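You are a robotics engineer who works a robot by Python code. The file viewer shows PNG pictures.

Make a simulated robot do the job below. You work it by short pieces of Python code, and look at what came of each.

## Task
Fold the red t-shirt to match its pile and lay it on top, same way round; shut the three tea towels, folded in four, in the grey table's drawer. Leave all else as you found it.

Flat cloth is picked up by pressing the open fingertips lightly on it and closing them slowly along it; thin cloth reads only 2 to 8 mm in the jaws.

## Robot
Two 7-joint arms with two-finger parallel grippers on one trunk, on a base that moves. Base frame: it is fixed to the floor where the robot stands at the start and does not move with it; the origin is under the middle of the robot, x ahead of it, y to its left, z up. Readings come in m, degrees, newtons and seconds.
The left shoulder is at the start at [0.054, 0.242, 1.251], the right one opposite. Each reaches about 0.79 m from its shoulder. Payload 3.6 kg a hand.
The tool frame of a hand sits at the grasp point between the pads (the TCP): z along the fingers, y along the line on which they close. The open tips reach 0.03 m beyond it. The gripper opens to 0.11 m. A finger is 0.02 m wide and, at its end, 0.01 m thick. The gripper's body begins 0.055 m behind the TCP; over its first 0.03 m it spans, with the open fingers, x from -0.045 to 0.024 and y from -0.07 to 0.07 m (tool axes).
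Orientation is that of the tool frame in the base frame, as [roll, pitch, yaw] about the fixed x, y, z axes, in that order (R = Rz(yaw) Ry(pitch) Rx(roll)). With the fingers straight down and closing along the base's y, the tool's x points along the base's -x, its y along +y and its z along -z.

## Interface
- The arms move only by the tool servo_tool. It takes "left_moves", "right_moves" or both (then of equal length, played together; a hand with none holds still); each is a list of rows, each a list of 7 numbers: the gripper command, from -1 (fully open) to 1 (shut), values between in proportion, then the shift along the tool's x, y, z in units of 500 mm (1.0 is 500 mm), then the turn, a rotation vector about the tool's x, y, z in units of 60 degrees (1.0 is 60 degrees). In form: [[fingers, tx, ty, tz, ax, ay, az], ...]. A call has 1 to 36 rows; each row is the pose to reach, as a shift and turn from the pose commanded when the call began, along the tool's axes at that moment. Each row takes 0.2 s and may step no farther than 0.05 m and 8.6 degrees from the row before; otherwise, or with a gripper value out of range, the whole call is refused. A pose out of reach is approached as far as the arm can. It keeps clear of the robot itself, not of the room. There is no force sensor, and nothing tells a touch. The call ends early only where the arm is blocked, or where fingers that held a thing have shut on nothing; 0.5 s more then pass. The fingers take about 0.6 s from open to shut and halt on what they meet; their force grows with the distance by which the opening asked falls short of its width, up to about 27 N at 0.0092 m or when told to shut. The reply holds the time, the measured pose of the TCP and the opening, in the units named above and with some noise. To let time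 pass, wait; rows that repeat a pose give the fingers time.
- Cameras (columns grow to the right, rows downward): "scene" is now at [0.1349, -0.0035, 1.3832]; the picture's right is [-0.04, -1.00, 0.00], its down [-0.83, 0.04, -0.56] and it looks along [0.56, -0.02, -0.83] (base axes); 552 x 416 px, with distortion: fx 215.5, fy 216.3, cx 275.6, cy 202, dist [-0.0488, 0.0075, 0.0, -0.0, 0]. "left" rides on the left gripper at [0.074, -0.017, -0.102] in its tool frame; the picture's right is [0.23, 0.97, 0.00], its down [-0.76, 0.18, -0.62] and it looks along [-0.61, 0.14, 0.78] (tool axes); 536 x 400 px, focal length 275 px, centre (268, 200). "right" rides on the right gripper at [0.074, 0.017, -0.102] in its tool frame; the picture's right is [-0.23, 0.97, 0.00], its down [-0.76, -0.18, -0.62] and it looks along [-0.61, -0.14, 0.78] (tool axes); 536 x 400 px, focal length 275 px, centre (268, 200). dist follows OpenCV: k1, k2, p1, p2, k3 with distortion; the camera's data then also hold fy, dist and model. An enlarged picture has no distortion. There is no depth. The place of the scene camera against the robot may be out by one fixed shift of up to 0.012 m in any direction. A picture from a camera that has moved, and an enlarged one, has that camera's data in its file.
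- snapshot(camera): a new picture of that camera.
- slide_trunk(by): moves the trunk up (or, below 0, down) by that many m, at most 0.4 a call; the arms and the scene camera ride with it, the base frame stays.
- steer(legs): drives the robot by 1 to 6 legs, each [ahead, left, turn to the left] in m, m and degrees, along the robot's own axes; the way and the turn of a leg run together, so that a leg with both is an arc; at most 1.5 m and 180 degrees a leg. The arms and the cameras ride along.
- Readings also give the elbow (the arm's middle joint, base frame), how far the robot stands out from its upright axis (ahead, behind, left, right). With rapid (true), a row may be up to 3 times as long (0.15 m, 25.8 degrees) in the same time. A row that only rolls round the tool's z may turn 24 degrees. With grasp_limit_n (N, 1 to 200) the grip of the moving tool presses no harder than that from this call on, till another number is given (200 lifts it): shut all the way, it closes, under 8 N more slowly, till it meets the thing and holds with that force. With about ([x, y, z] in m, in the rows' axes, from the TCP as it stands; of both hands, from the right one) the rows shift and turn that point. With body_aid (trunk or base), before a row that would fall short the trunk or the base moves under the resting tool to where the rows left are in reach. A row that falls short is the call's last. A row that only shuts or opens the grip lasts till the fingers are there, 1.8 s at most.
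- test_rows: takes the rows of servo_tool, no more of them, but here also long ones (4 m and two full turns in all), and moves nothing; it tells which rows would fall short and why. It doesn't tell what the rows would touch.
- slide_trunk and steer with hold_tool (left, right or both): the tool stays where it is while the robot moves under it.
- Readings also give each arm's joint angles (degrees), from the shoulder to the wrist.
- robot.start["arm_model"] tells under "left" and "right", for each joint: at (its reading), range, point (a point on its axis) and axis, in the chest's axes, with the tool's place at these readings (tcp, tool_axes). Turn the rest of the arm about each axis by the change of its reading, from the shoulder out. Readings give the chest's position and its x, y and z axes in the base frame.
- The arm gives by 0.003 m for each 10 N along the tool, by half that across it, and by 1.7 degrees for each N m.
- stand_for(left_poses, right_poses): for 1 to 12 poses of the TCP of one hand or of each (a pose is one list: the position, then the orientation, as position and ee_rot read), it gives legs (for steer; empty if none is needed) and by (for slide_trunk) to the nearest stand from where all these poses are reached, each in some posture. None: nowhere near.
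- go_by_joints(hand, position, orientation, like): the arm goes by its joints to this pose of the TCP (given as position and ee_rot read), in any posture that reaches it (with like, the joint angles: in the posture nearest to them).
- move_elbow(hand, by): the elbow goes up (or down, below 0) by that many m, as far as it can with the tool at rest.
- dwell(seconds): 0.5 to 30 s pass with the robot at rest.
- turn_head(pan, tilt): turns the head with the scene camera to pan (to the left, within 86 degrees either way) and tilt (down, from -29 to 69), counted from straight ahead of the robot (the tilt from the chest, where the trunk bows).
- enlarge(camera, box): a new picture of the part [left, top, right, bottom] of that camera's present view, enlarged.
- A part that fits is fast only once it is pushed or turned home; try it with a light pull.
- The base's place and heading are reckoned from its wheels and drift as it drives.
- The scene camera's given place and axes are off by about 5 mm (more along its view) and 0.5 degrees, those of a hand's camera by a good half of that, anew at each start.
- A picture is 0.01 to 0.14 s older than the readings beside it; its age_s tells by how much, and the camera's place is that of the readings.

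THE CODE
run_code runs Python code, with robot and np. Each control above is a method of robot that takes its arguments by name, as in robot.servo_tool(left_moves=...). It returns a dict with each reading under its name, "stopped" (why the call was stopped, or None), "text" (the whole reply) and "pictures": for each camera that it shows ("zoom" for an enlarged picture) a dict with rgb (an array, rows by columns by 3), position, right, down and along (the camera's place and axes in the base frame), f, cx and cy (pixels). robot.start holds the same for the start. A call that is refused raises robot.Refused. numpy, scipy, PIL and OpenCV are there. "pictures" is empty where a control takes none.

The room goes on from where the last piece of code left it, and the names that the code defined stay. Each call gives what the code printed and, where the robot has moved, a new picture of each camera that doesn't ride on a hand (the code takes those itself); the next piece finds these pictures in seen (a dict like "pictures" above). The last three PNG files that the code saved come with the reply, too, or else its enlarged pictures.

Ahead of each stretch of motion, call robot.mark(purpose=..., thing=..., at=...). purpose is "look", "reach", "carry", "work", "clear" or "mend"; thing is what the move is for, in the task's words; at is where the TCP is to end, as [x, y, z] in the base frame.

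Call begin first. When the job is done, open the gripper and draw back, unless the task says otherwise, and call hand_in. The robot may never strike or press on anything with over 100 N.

Request:
begin()

```text
The code runs in /workdir/runs/start0.
time_s: 0.0
left_position: [0.5368, 0.1854, 0.8209]
left_ee_rot: [-180.0, -0.1, 179.8]
left_width: 0.11
left_joint angles: [54.8, 20.9, -61.1, 63.3, 82.1, -99.5, 65.4]
left_elbow: [0.291, 0.3289, 1.0659]
right_position: [0.5145, -0.2865, 0.8348]
right_ee_rot: [-180.0, -0.4, -180.0]
right_width: 0.11
right_joint angles: [74.7, 39.9, -99.2, 73.7, -121.1, 76.1, -164.1]
right_elbow: [0.2931, -0.42, 1.1551]
trunk travel left (down, up): [-0.366, 0.397]
robot x, y, heading: [-0.0024, 0.0007, -0.4]
stands out: [0.6, 0.27, 0.41, 0.49]
chest position: [0.0349, -0.0002, 1.2527]
chest axes: [[0.9955, 0.0, -0.0952], [0.0, 1.0, 0.0001], [0.0952, -0.0001, 0.9955]]
head pan, tilt: [-2.4, 55.7]
at 0 s; pictures: scene
```

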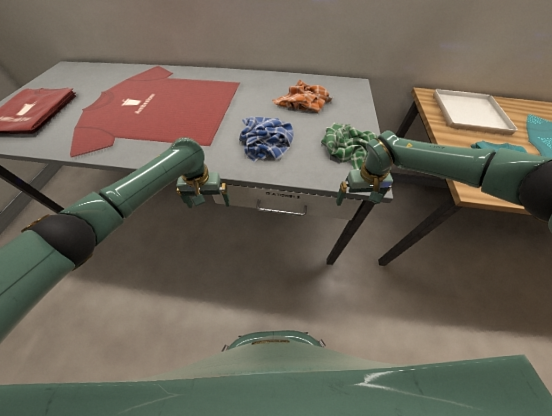

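```python
import numpy as np, json
from PIL import Image
s=robot.start
for k,v in s.items():
    if k not in('pictures','text'): print(k, v)
p=s['pictures']['scene']
print({k:v for k,v in p.items() if k!='rgb'})
Image.fromarray(p['rgb']).resize((1104,832),Image.LANCZOS).save('a.png')
z=robot.enlarge(camera='scene',box=[0,40,260,200])
print({k:v for k,v in z['pictures']['zoom'].items() if k!='rgb'}, z['pictures']['zoom']['rgb'].shape)
Image.fromarray(z['pictures']['zoom']['rgb']).save('b.png')
z=robot.enlarge(camera='scene',box=[200,60,420,230])
Image.fromarray(z['pictures']['zoom']['rgb']).save('c.png')
```

```text
stopped None
time_s 0.0
left_position [0.5368, 0.1854, 0.8209]
left_ee_rot [-180.0, -0.1, 179.8]
left_width 0.11
left_joint angles [54.8, 20.9, -61.1, 63.3, 82.1, -99.5, 65.4]
left_elbow [0.291, 0.3289, 1.0659]
right_position [0.5145, -0.2865, 0.8348]
right_ee_rot [-180.0, -0.4, -180.0]
right_width 0.11
right_joint angles [74.7, 39.9, -99.2, 73.7, -121.1, 76.1, -164.1]
right_elbow [0.2931, -0.42, 1.1551]
trunk travel left (down, up) [-0.366, 0.397]
robot x, y, heading [-0.0024, 0.0007, -0.4]
stands out [0.6, 0.27, 0.41, 0.49]
chest position [0.0349, -0.0002, 1.2527]
chest axes [[0.9955, 0.0, -0.0952], [0.0, 1.0, 0.0001], [0.0952, -0.0001, 0.9955]]
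head pan, tilt [-2.4, 55.7]
arm_model {'left': {'at': [54.81, 20.93, -61.06, 63.26, 82.12, -99.47, 65.4], 'range': [[-66.0, 170.0], [-23.0, 147.0], [-147.0, 147.0], [2.0, 144.0], [-164.0, 164.0], [-164.0, 164.0], [-172.0, 172.0]], 'point': [[0.0193, 0.1737, 0.0002], [0.0193, 0.2418, 0.0002], [0.0908, 0.2752, -0.0501], [0.2731, 0.3294, -0.1613], [0.3616, 0.2969, -0.1827], [0.5223, 0.1855, -0.1924], [0.5276, 0.1855, -0.2471]], 'axis': [[0.0, -1.0, 0.0001], [0.5758, 0.0, 0.8176], [-0.7636, -0.3572, 0.5378], [-0.3626, -0.452, -0.815], [-0.8206, 0.5693, 0.0494], [-0.8323, -0.358, 0.4232], [-0.0948, -0.0001, 0.9955]], 'slides': [False, False, False, False, False, False, False], 'tcp': [0.5403, 0.1855, -0.3815], 'tool_axes': [[-0.9955, 0.0033, -0.0948], [0.0032, 1.0, 0.0004], [0.0948, 0.0001, -0.9955]]}, 'right': {'at': [74.66, 39.86, -99.23, 73.66, -121.14, 76.07, -164.09], 'range': [[-66.0, 170.0], [-23.0, 147.0], [-147.0, 147.0], [2.0, 144.0], [-164.0, 164.0], [-164.0, 164.0], [-172.0, 172.0]], 'point': [[0.0193, -0.1736, 0.0002], [0.0193, -0.2416, 0.0002], [0.0886, -0.3016, -0.0187], [0.2668, -0.4195, -0.0724], [0.3523, -0.3933, -0.1091], [0.4998, -0.2862, -0.1808], [0.5047, -0.2863, -0.2356]], 'axis': [[0.0, -1.0, 0.0001], [-0.2641, -0.0001, -0.9645], [0.7403, -0.641, -0.2027], [0.3598, 0.1231, 0.9249], [0.7532, 0.5467, -0.3658], [-0.1926, 0.8322, -0.52], [0.0886, -0.0009, -0.9961]], 'slides': [False, False, False, False, False, False, False], 'tcp': [0.5166, -0.2864, -0.37], 'tool_axes': [[-0.9961, -0.0006, -0.0886], [-0.0006, 1.0, -0.001], [0.0886, -0.0009, -0.9961]]}}
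{'position': array([ 0.1349, -0.0035,  1.3832]), 'right': array([-0.0423, -0.9991,  0.    ]), 'down': array([-0.8252,  0.035 , -0.5638]), 'along': array([ 0.5633, -0.0238, -0.8259]), 'f': 215.5, 'cx': 275.6, 'cy': 202.0, 'fy': 216.3, 'dist': array([-0.0488,  0.0075,  0.    , -0.    ,  0.    ]), 'model': 'radial', 'age_s': 0.038}
{'position': array([ 0.1349, -0.0035,  1.3832]), 'right': array([-0.0423, -0.9991,  0.    ]), 'down': array([-0.8252,  0.035 , -0.5638]), 'along': array([ 0.5633, -0.0238, -0.8259]), 'f': 420.9, 'cx': 582.4, 'cy': 380.9, 'age_s': 0.038} (417, 552, 3)
at 0 s; pictures: a.png, b.png, c.png
```

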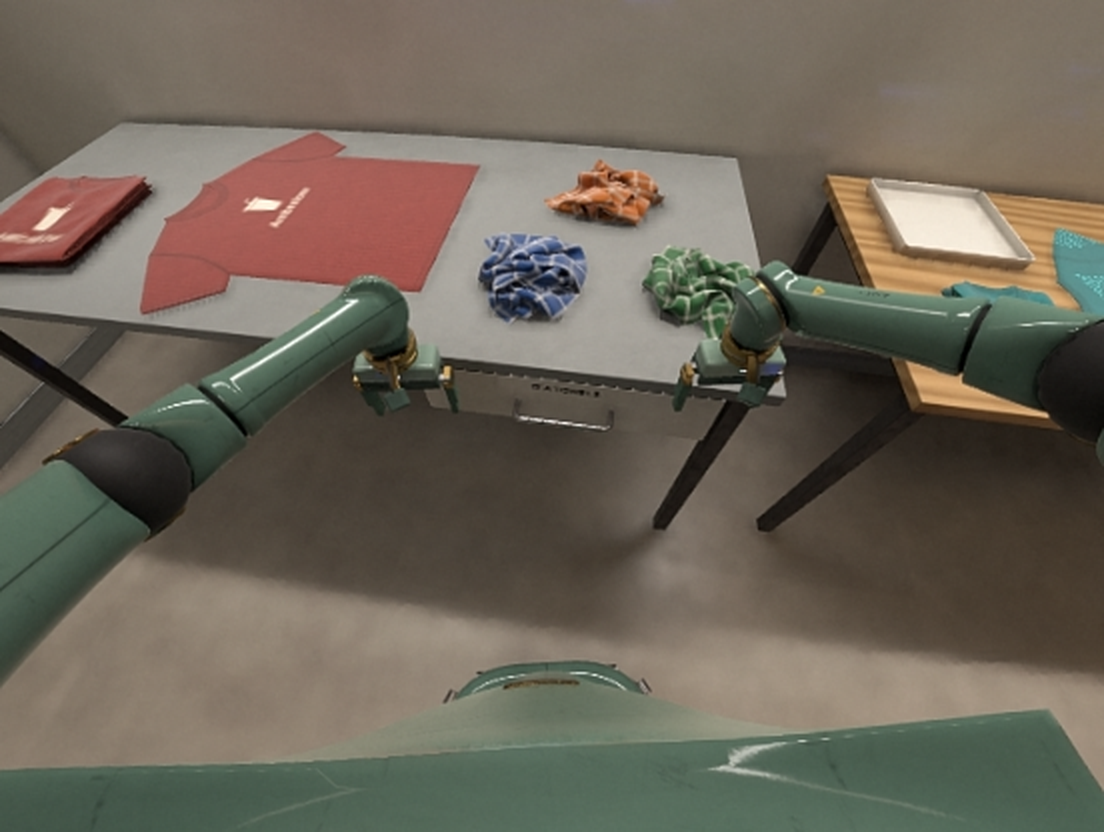

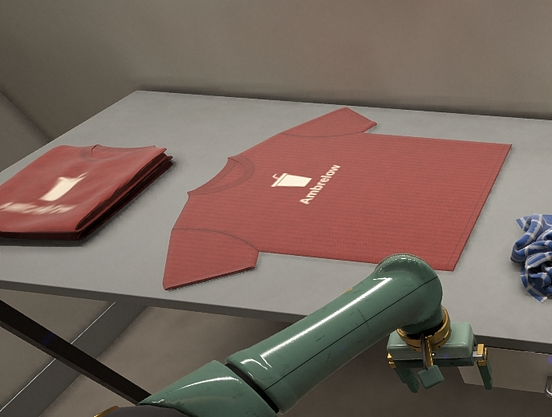

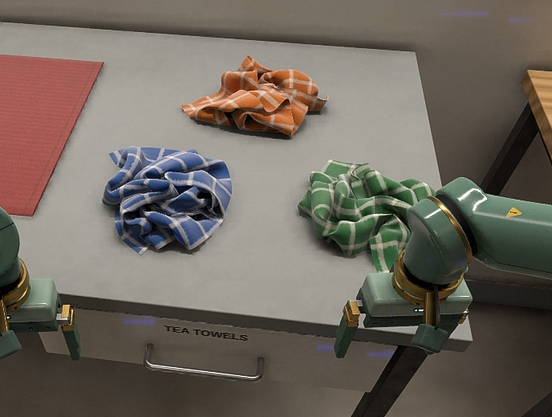

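```python
import cv2
from scipy.spatial.transform import Rotation as Rot
def save(p,name,scale=1):
    im=Image.fromarray(p['rgb'])
    if scale!=1: im=im.resize((int(im.width*scale),int(im.height*scale)),Image.LANCZOS)
    im.save(name)
def snap(c): return robot.snapshot(camera=c)['pictures'][c]
def zoom(c,box): return robot.enlarge(camera=c,box=box)['pictures']['zoom']
L0=snap('left');R0=snap('right');S0=snap('scene')
save(L0,'a.png',2);save(R0,'b.png',2)
for p in (L0,R0): print({k:v for k,v in p.items() if k!='rgb'})
Z=zoom('scene',[0,70,110,150]);save(Z,'c.png',2)
```

```text
{'position': array([0.4633, 0.1691, 0.9237]), 'right': array([-2.240e-01,  9.746e-01,  3.000e-04]), 'down': array([0.7628, 0.1752, 0.6225]), 'along': array([ 0.6067,  0.1396, -0.7826]), 'f': 274.8, 'cx': 268.0, 'cy': 200.0, 'age_s': 0.035}
{'position': array([ 0.4407, -0.2699,  0.9382]), 'right': array([ 0.2265,  0.974 , -0.0025]), 'down': array([ 0.7663, -0.1765,  0.6179]), 'along': array([ 0.6014, -0.1418, -0.7863]), 'f': 274.8, 'cx': 268.0, 'cy': 200.0, 'age_s': 0.045}
at 0 s; pictures: a.png, b.png, c.png
```

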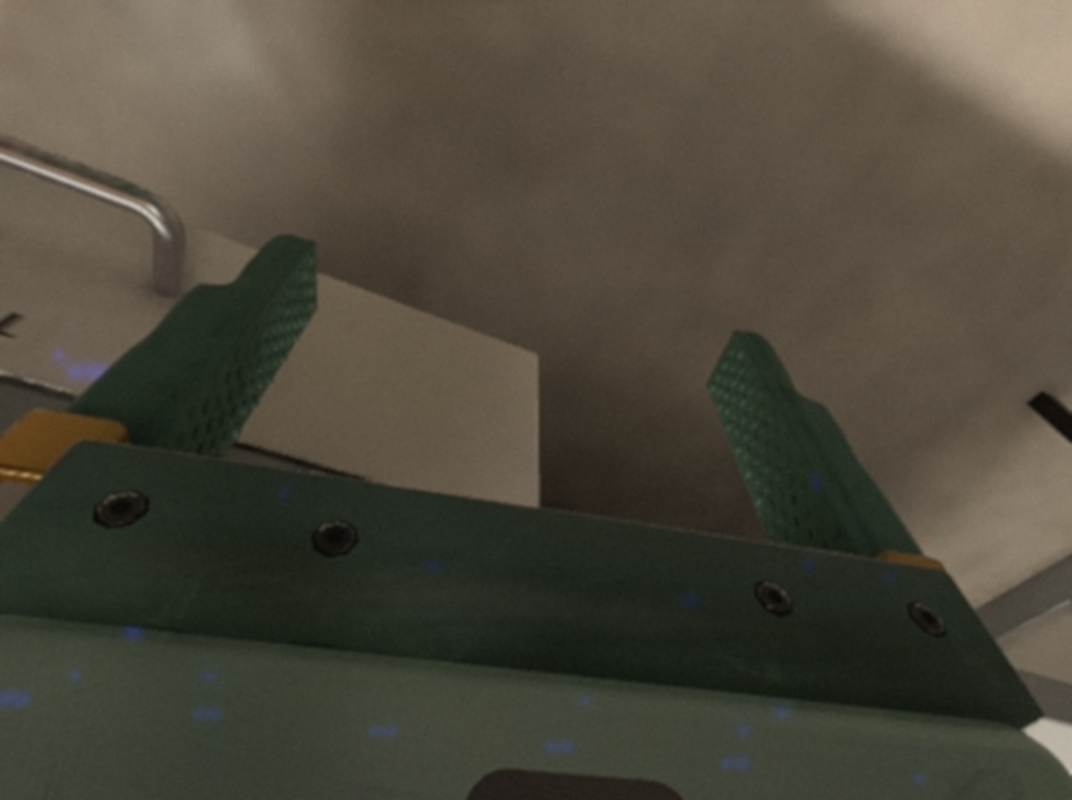

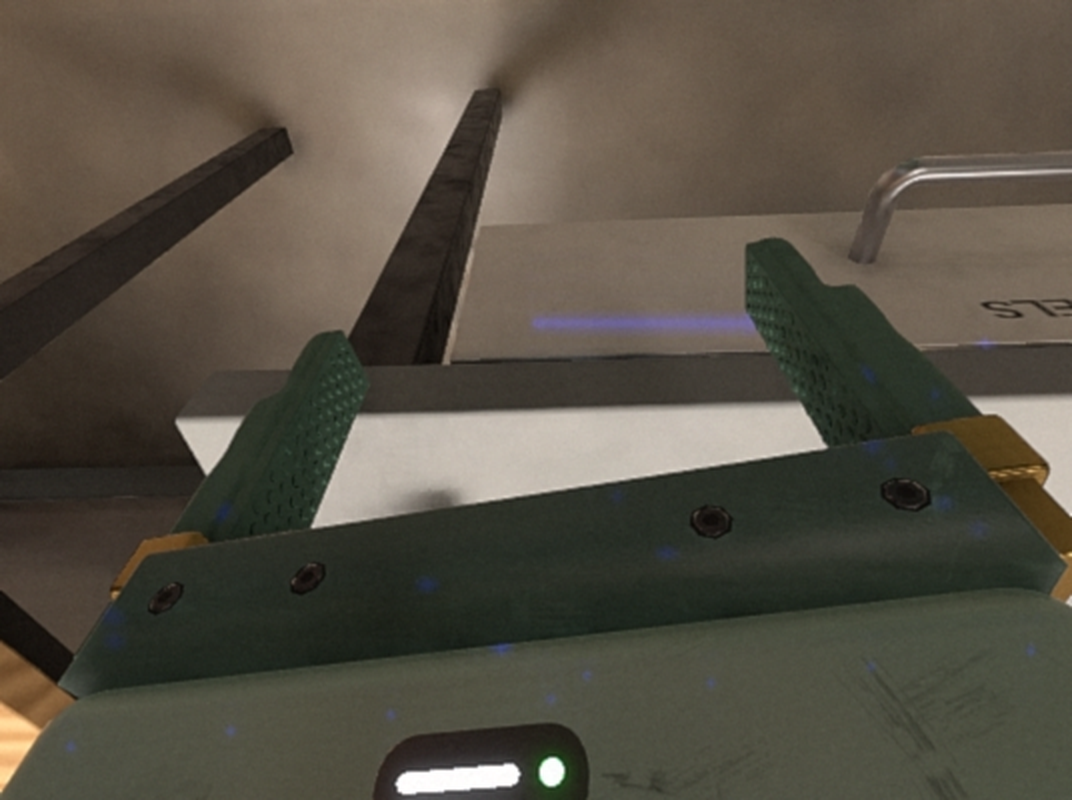

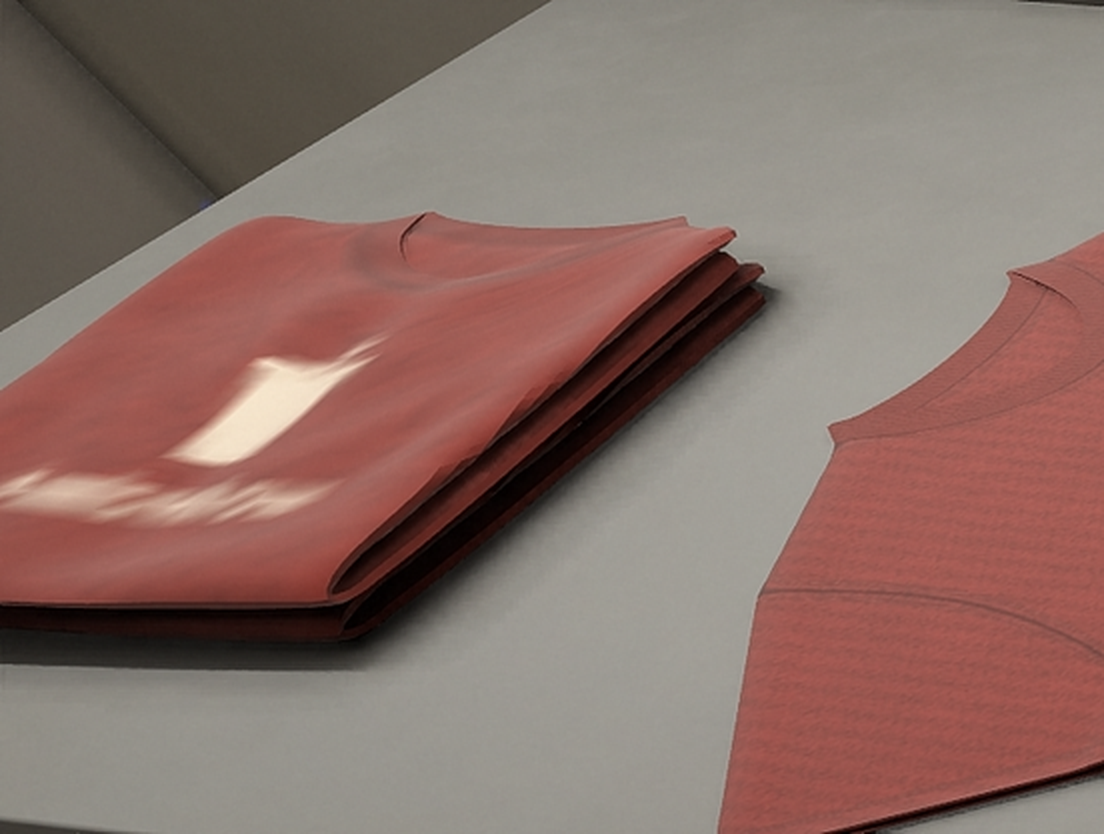

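```python
def ray(p,u,v):
    if 'dist' in p and p.get('dist') is not None:
        K=np.array([[p['f'],0,p['cx']],[0,p.get('fy',p['f']),p['cy']],[0,0,1.]])
        xy=cv2.undistortPointsIter(np.array([[[u,v]]],float),K,np.array(p['dist'],float),None,None,(3,50,1e-9))[0,0]
    else: xy=((u-p['cx'])/p['f'],(v-p['cy'])/p.get('fy',p['f']))
    d=xy[0]*p['right']+xy[1]*p['down']+p['along']
    return np.array(p['position']),d/np.linalg.norm(d)
def onz(p,u,v,z):
    o,d=ray(p,u,v); return o+d*(z-o[2])/d[2]
def proj(p,P):
    P=np.asarray(P,float); q=P-p['position']
    zz=q@p['along']; x=q@p['right']/zz; y=q@p['down']/zz
    if 'dist' in p and p.get('dist') is not None:
        r2=x*x+y*y; k=1+p['dist'][0]*r2+p['dist'][1]*r2*r2; x=x*k;y=y*k
    return np.stack([p['cx']+p['f']*x,p['cy']+p.get('fy',p['f'])*y],-1)
def tri(*obs):
    A=np.zeros((3,3));b=np.zeros(3);rs=[]
    for p,u,v in obs:
        o,d=ray(p,u,v);M=np.eye(3)-np.outer(d,d);A+=M;b+=M@o;rs.append((o,M))
    X=np.linalg.solve(A,b)
    return X,[round(float(np.linalg.norm(M@(X-o))),4) for o,M in rs]
Za=zoom('scene',[340,160,420,220]);save(Za,'a.png',2)
Zb=zoom('scene',[240,175,320,235]);save(Zb,'b.png',2)
```

```text
at 0 s; pictures: a.png, b.png
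```

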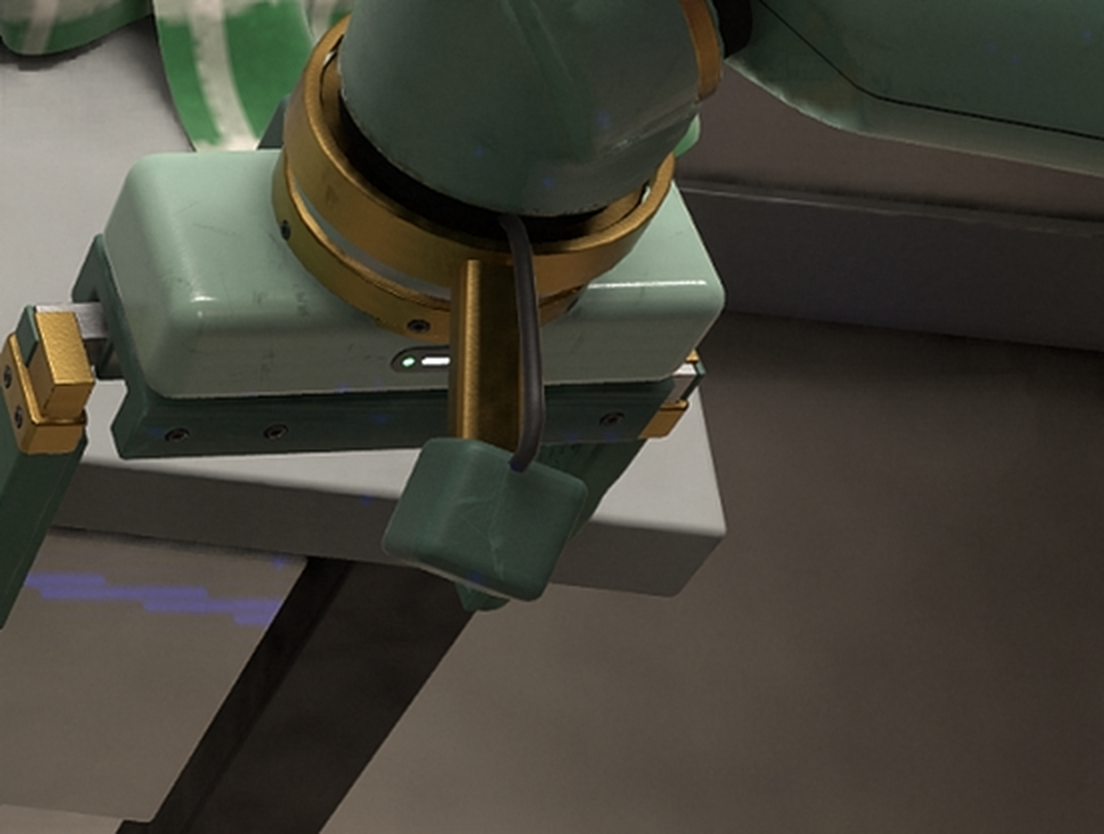

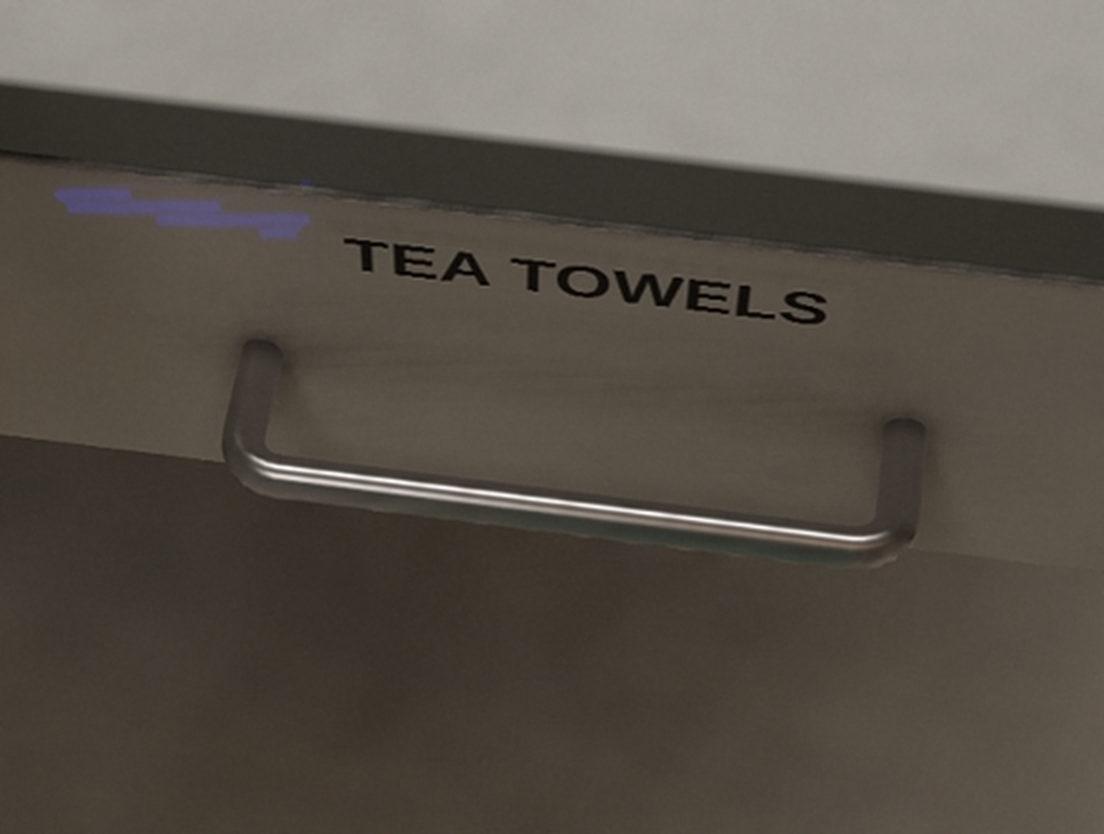

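```python
print('corner top',tri((Za,726/2,535/2),(R0,176/2,420/2)))
print('corner bot',tri((Za,678/2,597/2),(R0,213/2,371/2)))
print('handle R root',tri((Zb,905/2,425/2),(R0,862/2,257/2)))
print('handle L root',tri((Zb,262/2,347/2),(L0,168/2,290/2)))
print('handle R bend',tri((Zb,893/2,543/2),(R0,897/2,177/2)))
print('handle L bend',tri((Zb,248/2,467/2),(L0,162/2,212/2)))
print('leg foot',onz(S0,330,264,0),onz(R0,487/2,91/2,0))
def top(p,z,x0,x1,y0,y1,res=0.002,grid=0.1,name=None):
    xs=np.arange(x1,x0,-res);ys=np.arange(y1,y0,-res)
    X,Y=np.meshgrid(xs,ys,indexing='ij')
    P=np.stack([X,Y,np.full_like(X,z)],-1)
    uv=proj(p,P).astype(np.float32)
    im=cv2.remap(p['rgb'],uv[...,0],uv[...,1],cv2.INTER_CUBIC)
    return im
def gridded(im,x0,x1,y0,y1,res,grid=0.1):
    im=np.ascontiguousarray(im).copy(); ov=im.copy()
    for x in np.arange(np.ceil(x0/grid),x1/grid+1e-6)*grid:
        r=int(round((x1-x)/res)); cv2.line(ov,(0,r),(im.shape[1],r),(255,255,0),1)
    for y in np.arange(np.ceil(y0/grid),y1/grid+1e-6)*grid:
        c=int(round((y1-y)/res)); cv2.line(ov,(c,0),(c,im.shape[0]),(255,255,0),1)
    im=cv2.addWeighted(im,0.7,ov,0.3,0)
    for x in np.arange(np.ceil(x0/grid),x1/grid+1e-6)*grid:
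        r=int(round((x1-x)/res)); cv2.putText(im,'%.2f'%x,(2,r-2),0,0.4,(255,255,255),1,cv2.LINE_AA)
    for y in np.arange(np.ceil(y0/grid),y1/grid+1e-6)*grid:
        c=int(round((y1-y)/res)); cv2.putText(im,'%.2f'%y,(c+2,12),0,0.4,(255,255,255),1,cv2.LINE_AA)
    return im
```

```text
corner top (array([ 0.53369536, -0.42092953,  0.79239905]), [0.0009, 0.0009])
corner bot (array([ 0.53145797, -0.41862021,  0.76725143]), [0.0013, 0.0013])
handle R root (array([ 0.5872205 , -0.13982674,  0.68388385]), [0.0024, 0.0024])
handle L root (array([0.60594307, 0.03989411, 0.70997076]), [0.0003, 0.0003])
handle R bend (array([ 0.54835359, -0.13144471,  0.68677665]), [0.0013, 0.0013])
handle L bend (array([0.56961367, 0.04354053, 0.70836998]), [0.0013, 0.0013])
leg foot [ 0.57467111 -0.37802832  0.        ] [ 0.56516536 -0.37701059  0.        ]
at 0 s; pictures: none, as the robot has not moved
```

```python
ZT=0.79
def topview(z,x0,x1,y0,y1,res=0.002,name='a.png',p=None,grid=0.1,hi=True):
    # composes from enlarged tiles of the scene camera
    p=p or snap('scene')
    im=top(p,z,x0,x1,y0,y1,res)
    if hi:
        xs=np.arange(x1,x0,-res);ys=np.arange(y1,y0,-res)
        X,Y=np.meshgrid(xs,ys,indexing='ij');P=np.stack([X,Y,np.full_like(X,z)],-1)
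        uv=proj(p,P); H,W=p['rgb'].shape[:2]
        u0,v0=np.clip(uv.reshape(-1,2).min(0),0,[W,H]);u1,v1=np.clip(uv.reshape(-1,2).max(0),0,[W,H])
        nu=max(1,int(np.ceil((u1-u0)/140)));nv=max(1,int(np.ceil((v1-v0)/105)))
        for i in range(nu):
            for j in range(nv):
                a=u0+(u1-u0)*i/nu;b=u0+(u1-u0)*(i+1)/nu;c=v0+(v1-v0)*j/nv;d=v0+(v1-v0)*(j+1)/nv
                m=(uv[...,0]>=a)&(uv[...,0]<=b)&(uv[...,1]>=c)&(uv[...,1]<=d)
                if not m.any(): continue
                zz=zoom('scene',[float(max(0,a-3)),float(max(0,c-3)),float(min(W,b+3)),float(min(H,d+3))])
                q=proj(zz,P).astype(np.float32); h,w=zz['rgb'].shape[:2]
                m&=(q[...,0]>=0)&(q[...,0]<=w-1)&(q[...,1]>=0)&(q[...,1]<=h-1)
                t=cv2.remap(zz['rgb'],q[...,0],q[...,1],cv2.INTER_LINEAR)
                im[m]=t[m]
    g=gridded(im,x0,x1,y0,y1,res,grid)
    Image.fromarray(g).save(name)
    return im
im=topview(ZT,0.4,1.5,-0.6,1.6,0.002)
```

```text
at 0 s; pictures: a.png
```

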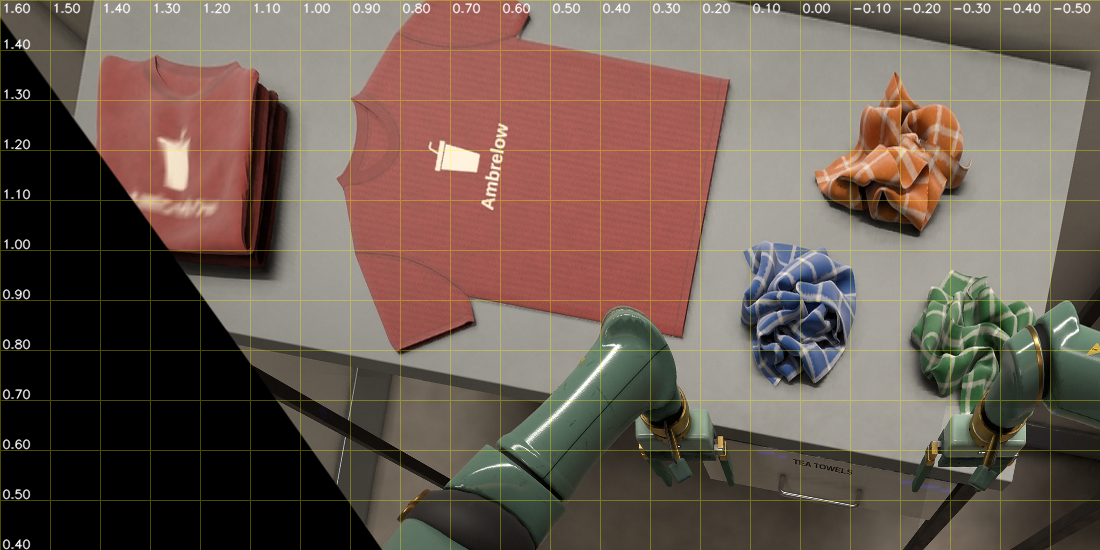

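```python
th=np.radians(-10.7);U=np.array([np.cos(th),np.sin(th),0]);V=np.array([-np.sin(th),np.cos(th),0]);O=np.array([0.535,-0.423,0])
def T2B(u,v,z): return O+u*U+v*V+np.array([0,0,z])
def B2T(P): P=np.array(P)-O; return np.array([P@U,P@V,P[2]])
for n,P in dict(hemN=[.825,.237,ZT],hemF=[1.342,.14,ZT],neckN=[1.145,.927,ZT],neckF=[1.308,.897,ZT],shN=[.997,.888,ZT],shF=[1.435,.8,ZT],slN1=[.795,.8,ZT],slN2=[.857,.65,ZT],pitN=[.905,.665,ZT],far=[1.358,-.58,ZT],pileNR=[.97,1.06,ZT],pileFR=[1.29,1.03,ZT]).items(): print(n,B2T(P).round(3))
for u in (0.3,0.4,0.5,0.6,0.7,0.8):
    r=robot.stand_for(left_poses=[list(T2B(u,1.2,0.82))+[180,0,180-10.7]],right_poses=[list(T2B(u,0.8,0.82))+[180,0,180-10.7]])
    print(u,r['text'])
```

```text
hemN [0.162 0.702 0.79 ]
hemF [0.688 0.703 0.79 ]
neckN [0.349 1.44  0.79 ]
neckF [0.514 1.441 0.79 ]
shN [0.211 1.374 0.79 ]
shF [0.657 1.369 0.79 ]
slN1 [0.028 1.25  0.79 ]
slN2 [0.117 1.114 0.79 ]
pitN [0.162 1.138 0.79 ]
far [ 0.838 -0.001  0.79 ]
pileNR [0.152 1.538 0.79 ]
pileFR [0.472 1.568 0.79 ]
0.3 legs: [[0.525, 0.375, 0.0]]
by: -0.1
0.4 legs: [[0.6, 0.375, 0.0]]
by: -0.1
0.5 legs: [[0.675, 0.75, 0.0], [0.0, 0.0, -15.0]]
by: -0.1
0.6 legs: None
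by: None
0.7 legs: None
by: None
0.8 legs: None
by: None
at 0 s; pictures: scene
```

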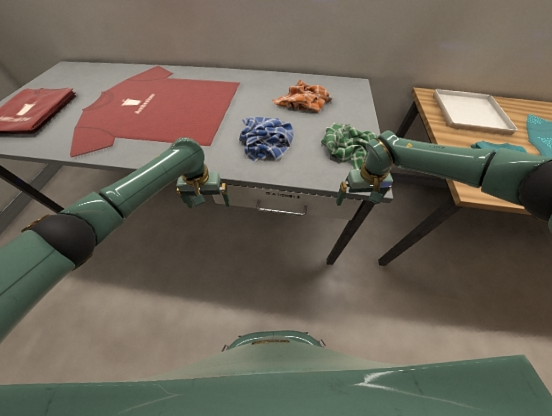

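```python
from scipy.optimize import least_squares
from scipy.spatial.transform import Slerp
AM=robot.start['arm_model']
def fk(side,q):
    m=AM[side];R=np.eye(3);t=np.zeros(3);pts=[]
    for i in range(7):
        a=np.array(m['axis'][i]);a=a/np.linalg.norm(a);p=np.array(m['point'][i])
        pts.append(R@p+t)
        Ri=Rot.from_rotvec(a*np.radians(q[i]-m['at'][i])).as_matrix()
        t=t+R@(p-Ri@p);R=R@Ri
    return R@np.array(m['tcp'])+t,R@np.array(m['tool_axes']).T,pts
ST=dict(robot.start)
def chest(st=None):
    st=st or ST
    return np.array(st['chest position']),np.array(st['chest axes']).T
def ik(side,P,R,q0,ch=None,w=0.002):
    c,C=ch or chest(); Pc=C.T@(np.array(P)-c);Rc=C.T@R
    lo,hi=np.array(AM[side]['range']).T
    q0=np.clip(q0,lo+1.01,hi-1.01)
    def f(q):
        p,r,_=fk(side,q)
        return np.r_[(p-Pc)*100,Rot.from_matrix(r@Rc.T).as_rotvec()*20,(q-q0)*w]
    s=least_squares(f,q0,bounds=(lo+1,hi-1))
    return s.x,np.linalg.norm(s.fun[:3])/100,np.degrees(np.linalg.norm(s.fun[3:6])/20)
def E2R(e): return Rot.from_euler('xyz',e,degrees=True).as_matrix()
def R2E(R): return Rot.from_matrix(R).as_euler('xyz',degrees=True)
def Rz(a): return Rot.from_euler('z',a,degrees=True).as_matrix()
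def Rax(ax,a): return Rot.from_rotvec(np.array(ax,float)/np.linalg.norm(ax)*np.radians(a)).as_matrix()
def down(yaw): return E2R([180,0,yaw])
CMD={}
def sync(sides=('left','right')):
    for s in sides:
        CMD[s]=[np.array(ST[s+'_position'],float),E2R(ST[s+'_ee_rot']),CMD[s][2] if s in CMD else 0.11]
sync()
def upd(r):
    for k,v in r.items():
        if k not in('pictures','text'): ST[k]=v
    return r
def rows_for(s,poses):
    p0,R0_,_=CMD[s];out=[]
    for p,R,w in poses:
        out.append([float(np.clip(1-2*w/0.11,-1,1))]+list(map(float,R0_.T@(p-p0)/0.5))+list(map(float,Rot.from_matrix(R0_.T@R).as_rotvec()/np.radians(60))))
    return out
def show():
    for s in('left','right'):
        p=np.array(ST[s+'_position'])
        print(s,'B',p.round(4),'T',B2T(p).round(4),'rot',ST[s+'_ee_rot'],'w',ST[s+'_width'],'err',((p-CMD[s][0])*1000).round(1),'q',ST[s+'_joint angles'])
def play(L=None,R=None,test=False,quiet=False,**kw):
    n=len(L if L is not None else R)
    if L is not None and R is not None: assert len(L)==len(R)
    k=int(np.ceil(n/36));sz=int(np.ceil(n/k))
    if test:
        idx=np.unique(np.linspace(0,n-1,min(n,36)).round().astype(int));a={}
        if L is not None:a['left_moves']=rows_for('left',[L[i] for i in idx])
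        if R is not None:a['right_moves']=rows_for('right',[R[i] for i in idx])
        r=robot.test_rows(**a);print(r['text']);return r
    for i in range(0,n,sz):
        a={}
        if L is not None:a['left_moves']=rows_for('left',L[i:i+sz])
        if R is not None:a['right_moves']=rows_for('right',R[i:i+sz])
        r=upd(robot.servo_tool(**a,**kw))
        if L is not None: CMD['left']=list(L[i:i+sz][-1])
        if R is not None: CMD['right']=list(R[i:i+sz][-1])
        if r['stopped']:
            print('STOPPED',r['stopped']);print(r['text']);show();sync([s for s,x in(('left',L),('right',R)) if x is not None]);return r
    if not quiet: show()
    return r
from scipy.interpolate import PchipInterpolator
def paths(wl=None,wr=None,step=0.04,rstep=7.5,n=None,start=None,ease=True):
    """wl, wr: lists of (pos,R,width) waypoints (None keeps the last); smooth joint timing"""
    W={}
    for s,w in(('left',wl),('right',wr)):
        if w is None: continue
        cur=list((start or CMD)[s]);lst=[cur]
        for x in w:
            x=list(x)+[None]*(3-len(x))
            cur=[np.array(x[0],float) if x[0] is not None else cur[0],x[1] if x[1] is not None else cur[1],x[2] if x[2] is not None else cur[2]];lst.append(cur)
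        W[s]=lst
    m=len(next(iter(W.values())));d=np.zeros(m-1)
    for s,l in W.items():
        assert len(l)==m
        for i in range(m-1):
            d[i]=max(d[i],np.linalg.norm(l[i+1][0]-l[i][0])/step,np.degrees(Rot.from_matrix(l[i][1].T@l[i+1][1]).magnitude())/rstep,0.3)
    t=np.r_[0,np.cumsum(d)];N=n or max(1,int(np.ceil(t[-1]))+(2 if ease and t[-1]>2 else 0))
    while True:
        v=np.ones(N)
        if ease and N>=5: v[0]=v[-1]=0.35;v[1]=v[-2]=0.75
        ts=np.minimum(np.cumsum(v)/v.sum()*t[-1],t[-1]);out={};ok=True
        for s,l in W.items():
            P=PchipInterpolator(t,np.array([x[0] for x in l]))(ts)
            Rs=Slerp(t,Rot.from_matrix(np.array([x[1] for x in l])))(ts).as_matrix()
            ws=np.interp(ts,t,[x[2] for x in l])
            out[s]=[(P[i],Rs[i],float(ws[i])) for i in range(N)]
            pp=[l[0]]+out[s]
            for a,b in zip(pp[:-1],pp[1:]):
                if np.linalg.norm(a[0]-b[0])>0.049 or np.degrees(Rot.from_matrix(a[1].T@b[1]).magnitude())>8.3: ok=False
        if ok: break
        N+=1
    return out.get('left'),out.get('right')
def go(wl=None,wr=None,test=False,step=0.04,rstep=7.5,n=None,ease=True,**kw):
    L,R=paths(wl,wr,step,rstep,n,ease=ease);return play(L,R,test=test,**kw)
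for s in('left','right'):
    p,r,_=fk(s,ST[s+'_joint angles']);c,C=chest();print(C@p+c,R2E(C@r))
# postures for hands turned by 90 deg either way
for s,y in(('left',0.345),('right',-0.345)):
    for yaw in(90,180,270):
        q=np.array(ST[s+'_joint angles'])
        for a in np.linspace(180,yaw,6):
            q,e,er=ik(s,[0.55,y,0.83],down(a),q)
        print(s,yaw,q.round(0),round(e,4),round(er,1))
save(zoom('scene',[180,300,370,416]),'a.png',1)
```

```text
[0.53622267 0.18493253 0.82140712] [ 1.79957636e+02 -2.85143681e-02  1.79717133e+02]
[ 0.51408018 -0.28656772  0.83564936] [-179.99979431   -0.372219   -179.99555689]
left 90 [ 56.  34. -56.  56.  87. -95. -46.] 0.0 0.0
left 180 [ 55.  34. -55.  56.  86. -95.  44.] 0.0 0.0
left 270 [ 54.  33. -53.  56.  85. -96. 134.] 0.0 0.0
right 90 [  87.   33. -127.   56.  -86.   60.  -87.] 0.0 0.0
right 180 [  88.   34. -128.   61.  -90.   58. -171.] 0.0041 2.2
right 270 [  93.   39. -146.   84. -149.   22. -171.] 0.0325 28.7
at 0 s; pictures: a.png
```

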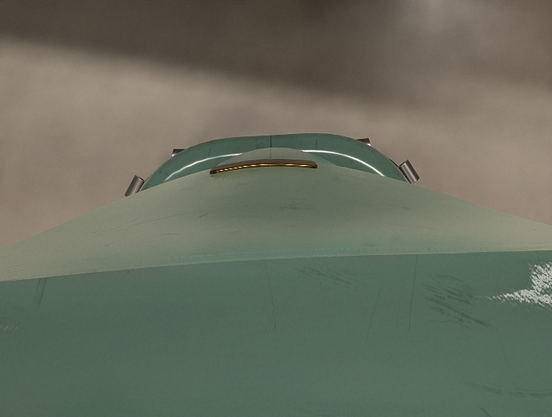

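```python
robot.mark(purpose='look',thing='pile of t-shirts',at=list(ST['left_position']))
r=upd(robot.turn_head(pan=20,tilt=48))
S1=snap('scene')
uv=proj(S1,[1.1,1.2,0.8]);print(uv)
Zp=zoom('scene',[float(uv[0]-60),float(uv[1]-45),float(uv[0]+60),float(uv[1]+45)]);save(Zp,'b.png',2)
im=topview(ZT,0.7,1.8,0.1,1.7,0.0015,p=S1)
```

```text
[152.34992299 109.73329224]
at 1 s; pictures: scene, b.png, a.png
```

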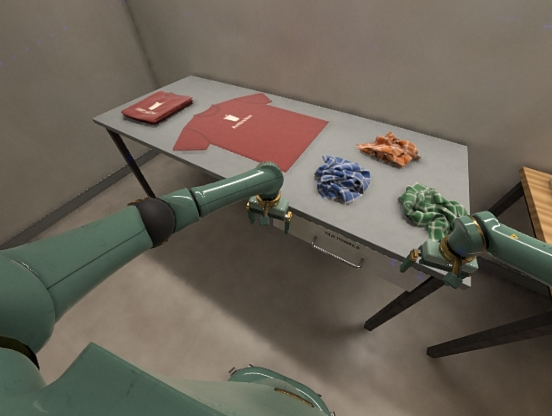

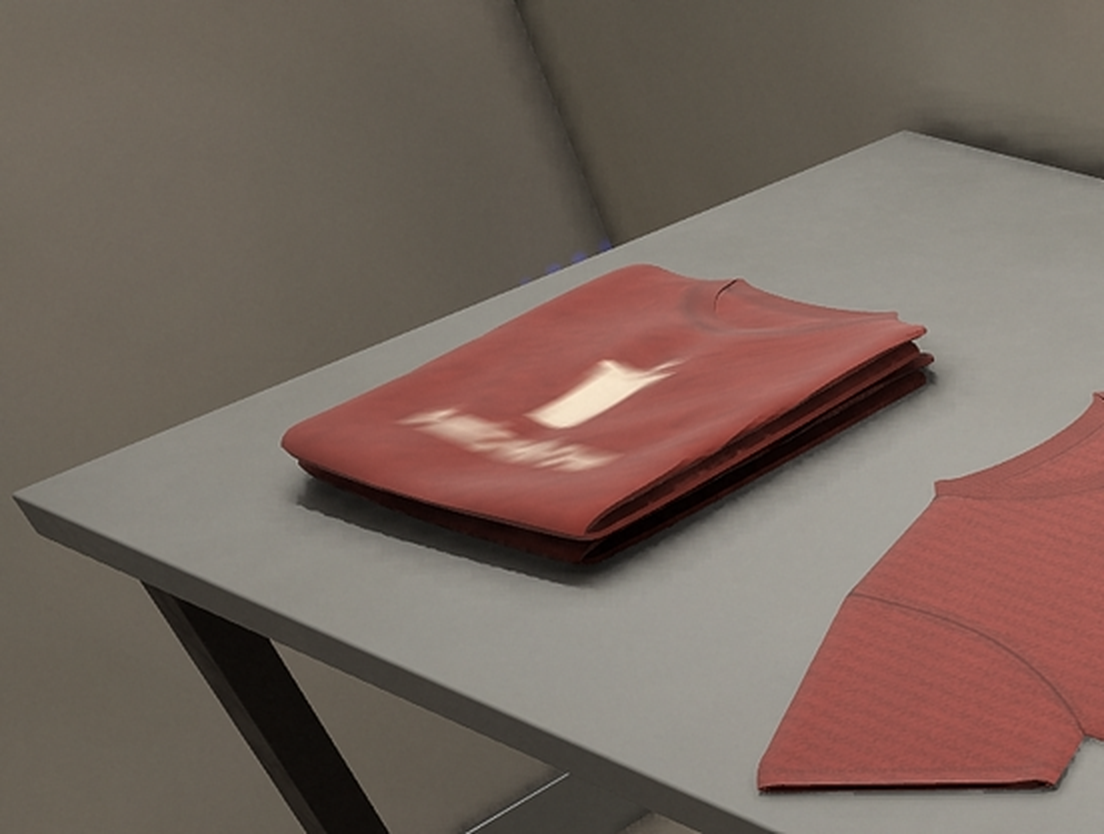

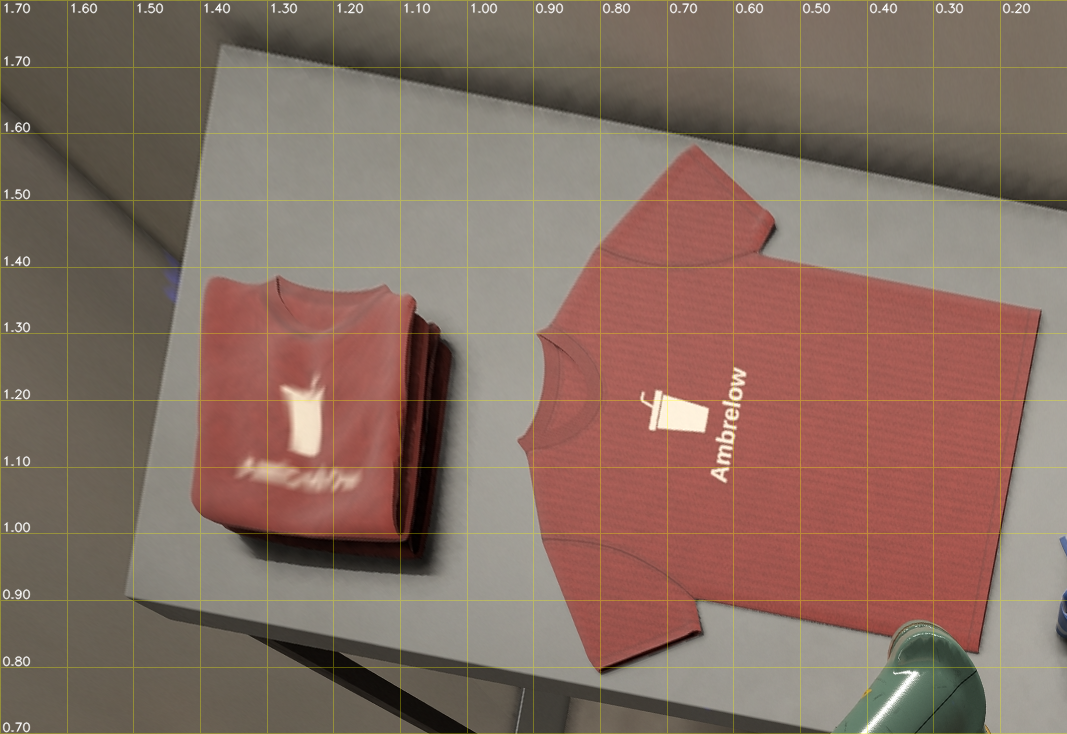

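```python
def base(): return np.array(ST['robot x, y, heading'],float)
def leg_to(x,y,h):
    b=base();d=Rz(-b[2])@np.array([x-b[0],y-b[1],0]);t=(h-b[2]+180)%360-180
    tr=np.radians(t);k=1 if abs(tr)<1e-6 else (tr/2)/np.sin(tr/2)
    d=Rz(-t/2)@d*k
    return [float(d[0]),float(d[1]),float(t)]
def drive(u,v,dh=0,**kw):
    P=T2B(u,v,0);l=leg_to(P[0],P[1],np.degrees(th)+dh)
    r=upd(robot.steer(legs=[l],**kw));sync()
    b=base();print('leg',np.round(l,3),'stopped',r['stopped'],'base T',B2T([b[0],b[1],0]).round(3),'dh',round(b[2]-np.degrees(th),1))
    return r
robot.mark(purpose='reach',thing='red t-shirt',at=list(T2B(0.282,1.385,0.82)))
go([([0.42,0.335,0.97],down(90),0.05)],[([0.42,-0.335,0.97],down(90),0.05)])
drive(-0.30,1.05)
upd(robot.turn_head(pan=0,tilt=52));show();print(ST['stands out'],ST['chest position'])
```

```text
left B [0.42   0.3351 0.9704] T [-0.2538  0.7236  0.9704] rot [179.9, -0.1, 89.8] w 0.0517 err [0.  0.1 0.4] q [51.8, 62.1, -52.7, 111.2, 109.6, -115.4, -9.9]
right B [ 0.4194 -0.335   0.9704] T [-0.1299  0.065   0.9704] rot [179.9, -0.2, 90.1] w 0.0517 err [-0.6  0.   0.4] q [79.0, 66.7, -87.0, 111.2, -129.9, 97.0, -74.5]
leg [  0.372   0.704 -10.3  ] stopped None base T [-0.314  1.056  0.   ] dh 0.7
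left B [0.8979 0.9293 0.9702] T [0.1055 1.3962 0.9702] rot [-180.0, -0.1, 79.7] w 0.0517 err [-1.  -1.   0.5] q [51.8, 62.1, -52.7, 111.2, 109.7, -115.5, -9.8]
right B [0.7794 0.2694 0.9699] T [0.1116 0.7257 0.9699] rot [179.9, -0.2, 80.0] w 0.0517 err [-0.6 -1.3 -0.1] q [79.0, 66.7, -87.0, 111.2, -129.9, 97.0, -74.6]
[0.48, 0.32, 0.58, 0.58] [0.4594, 0.6677, 1.2527]
at 10 s; pictures: scene
```

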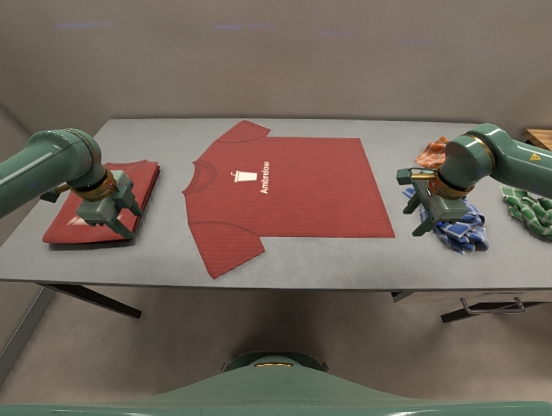

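```python
def tgrid(z,u0,u1,v0,v1,res):
    us=np.arange(u1,u0,-res);vs=np.arange(v1,v0,-res)
    A,B=np.meshgrid(us,vs,indexing='ij')
    return O+A[...,None]*U+B[...,None]*V+np.array([0,0,z])
def tview(u0,u1,v0,v1,res=0.0012,name='a.png',z=None,cam='scene',grid=0.1,hi=True,p=None):
    z=ZT if z is None else z
    p=p or snap(cam);P=tgrid(z,u0,u1,v0,v1,res)
    uv=proj(p,P);front=((P-p['position'])@p['along'])>0.02
    uv[~front]=-10
    uf=uv.astype(np.float32);im=cv2.remap(p['rgb'],uf[...,0],uf[...,1],cv2.INTER_CUBIC)
    if hi:
        H,W=p['rgb'].shape[:2]
        a0,c0=np.clip(uv.reshape(-1,2).min(0),0,[W,H]);a1,c1=np.clip(uv.reshape(-1,2).max(0),0,[W,H])
        nu=max(1,int(np.ceil((a1-a0)/150)));nv=max(1,int(np.ceil((c1-c0)/112)))
        for i in range(nu):
            for j in range(nv):
                a=a0+(a1-a0)*i/nu;b=a0+(a1-a0)*(i+1)/nu;c=c0+(c1-c0)*j/nv;d=c0+(c1-c0)*(j+1)/nv
                m=(uv[...,0]>=a)&(uv[...,0]<=b)&(uv[...,1]>=c)&(uv[...,1]<=d)
                if not m.any(): continue
                zz=zoom(cam,[float(max(0,a-3)),float(max(0,c-3)),float(min(W,b+3)),float(min(H,d+3))])
                q=proj(zz,P).astype(np.float32); h,w=zz['rgb'].shape[:2]
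                m&=(q[...,0]>=0)&(q[...,0]<=w-1)&(q[...,1]>=0)&(q[...,1]<=h-1)
                t=cv2.remap(zz['rgb'],q[...,0],q[...,1],cv2.INTER_LINEAR);im[m]=t[m]
    Image.fromarray(gridded(im,u0,u1,v0,v1,res,grid)).save(name)
    return im
S2=snap('scene');L2=snap('left');R2=snap('right')
im=tview(-0.1,0.9,0.6,2.0,0.00125,p=S2)
save(L2,'b.png',2);save(R2,'c.png',2)
```

```text
at 10 s; pictures: a.png, b.png, c.png
```

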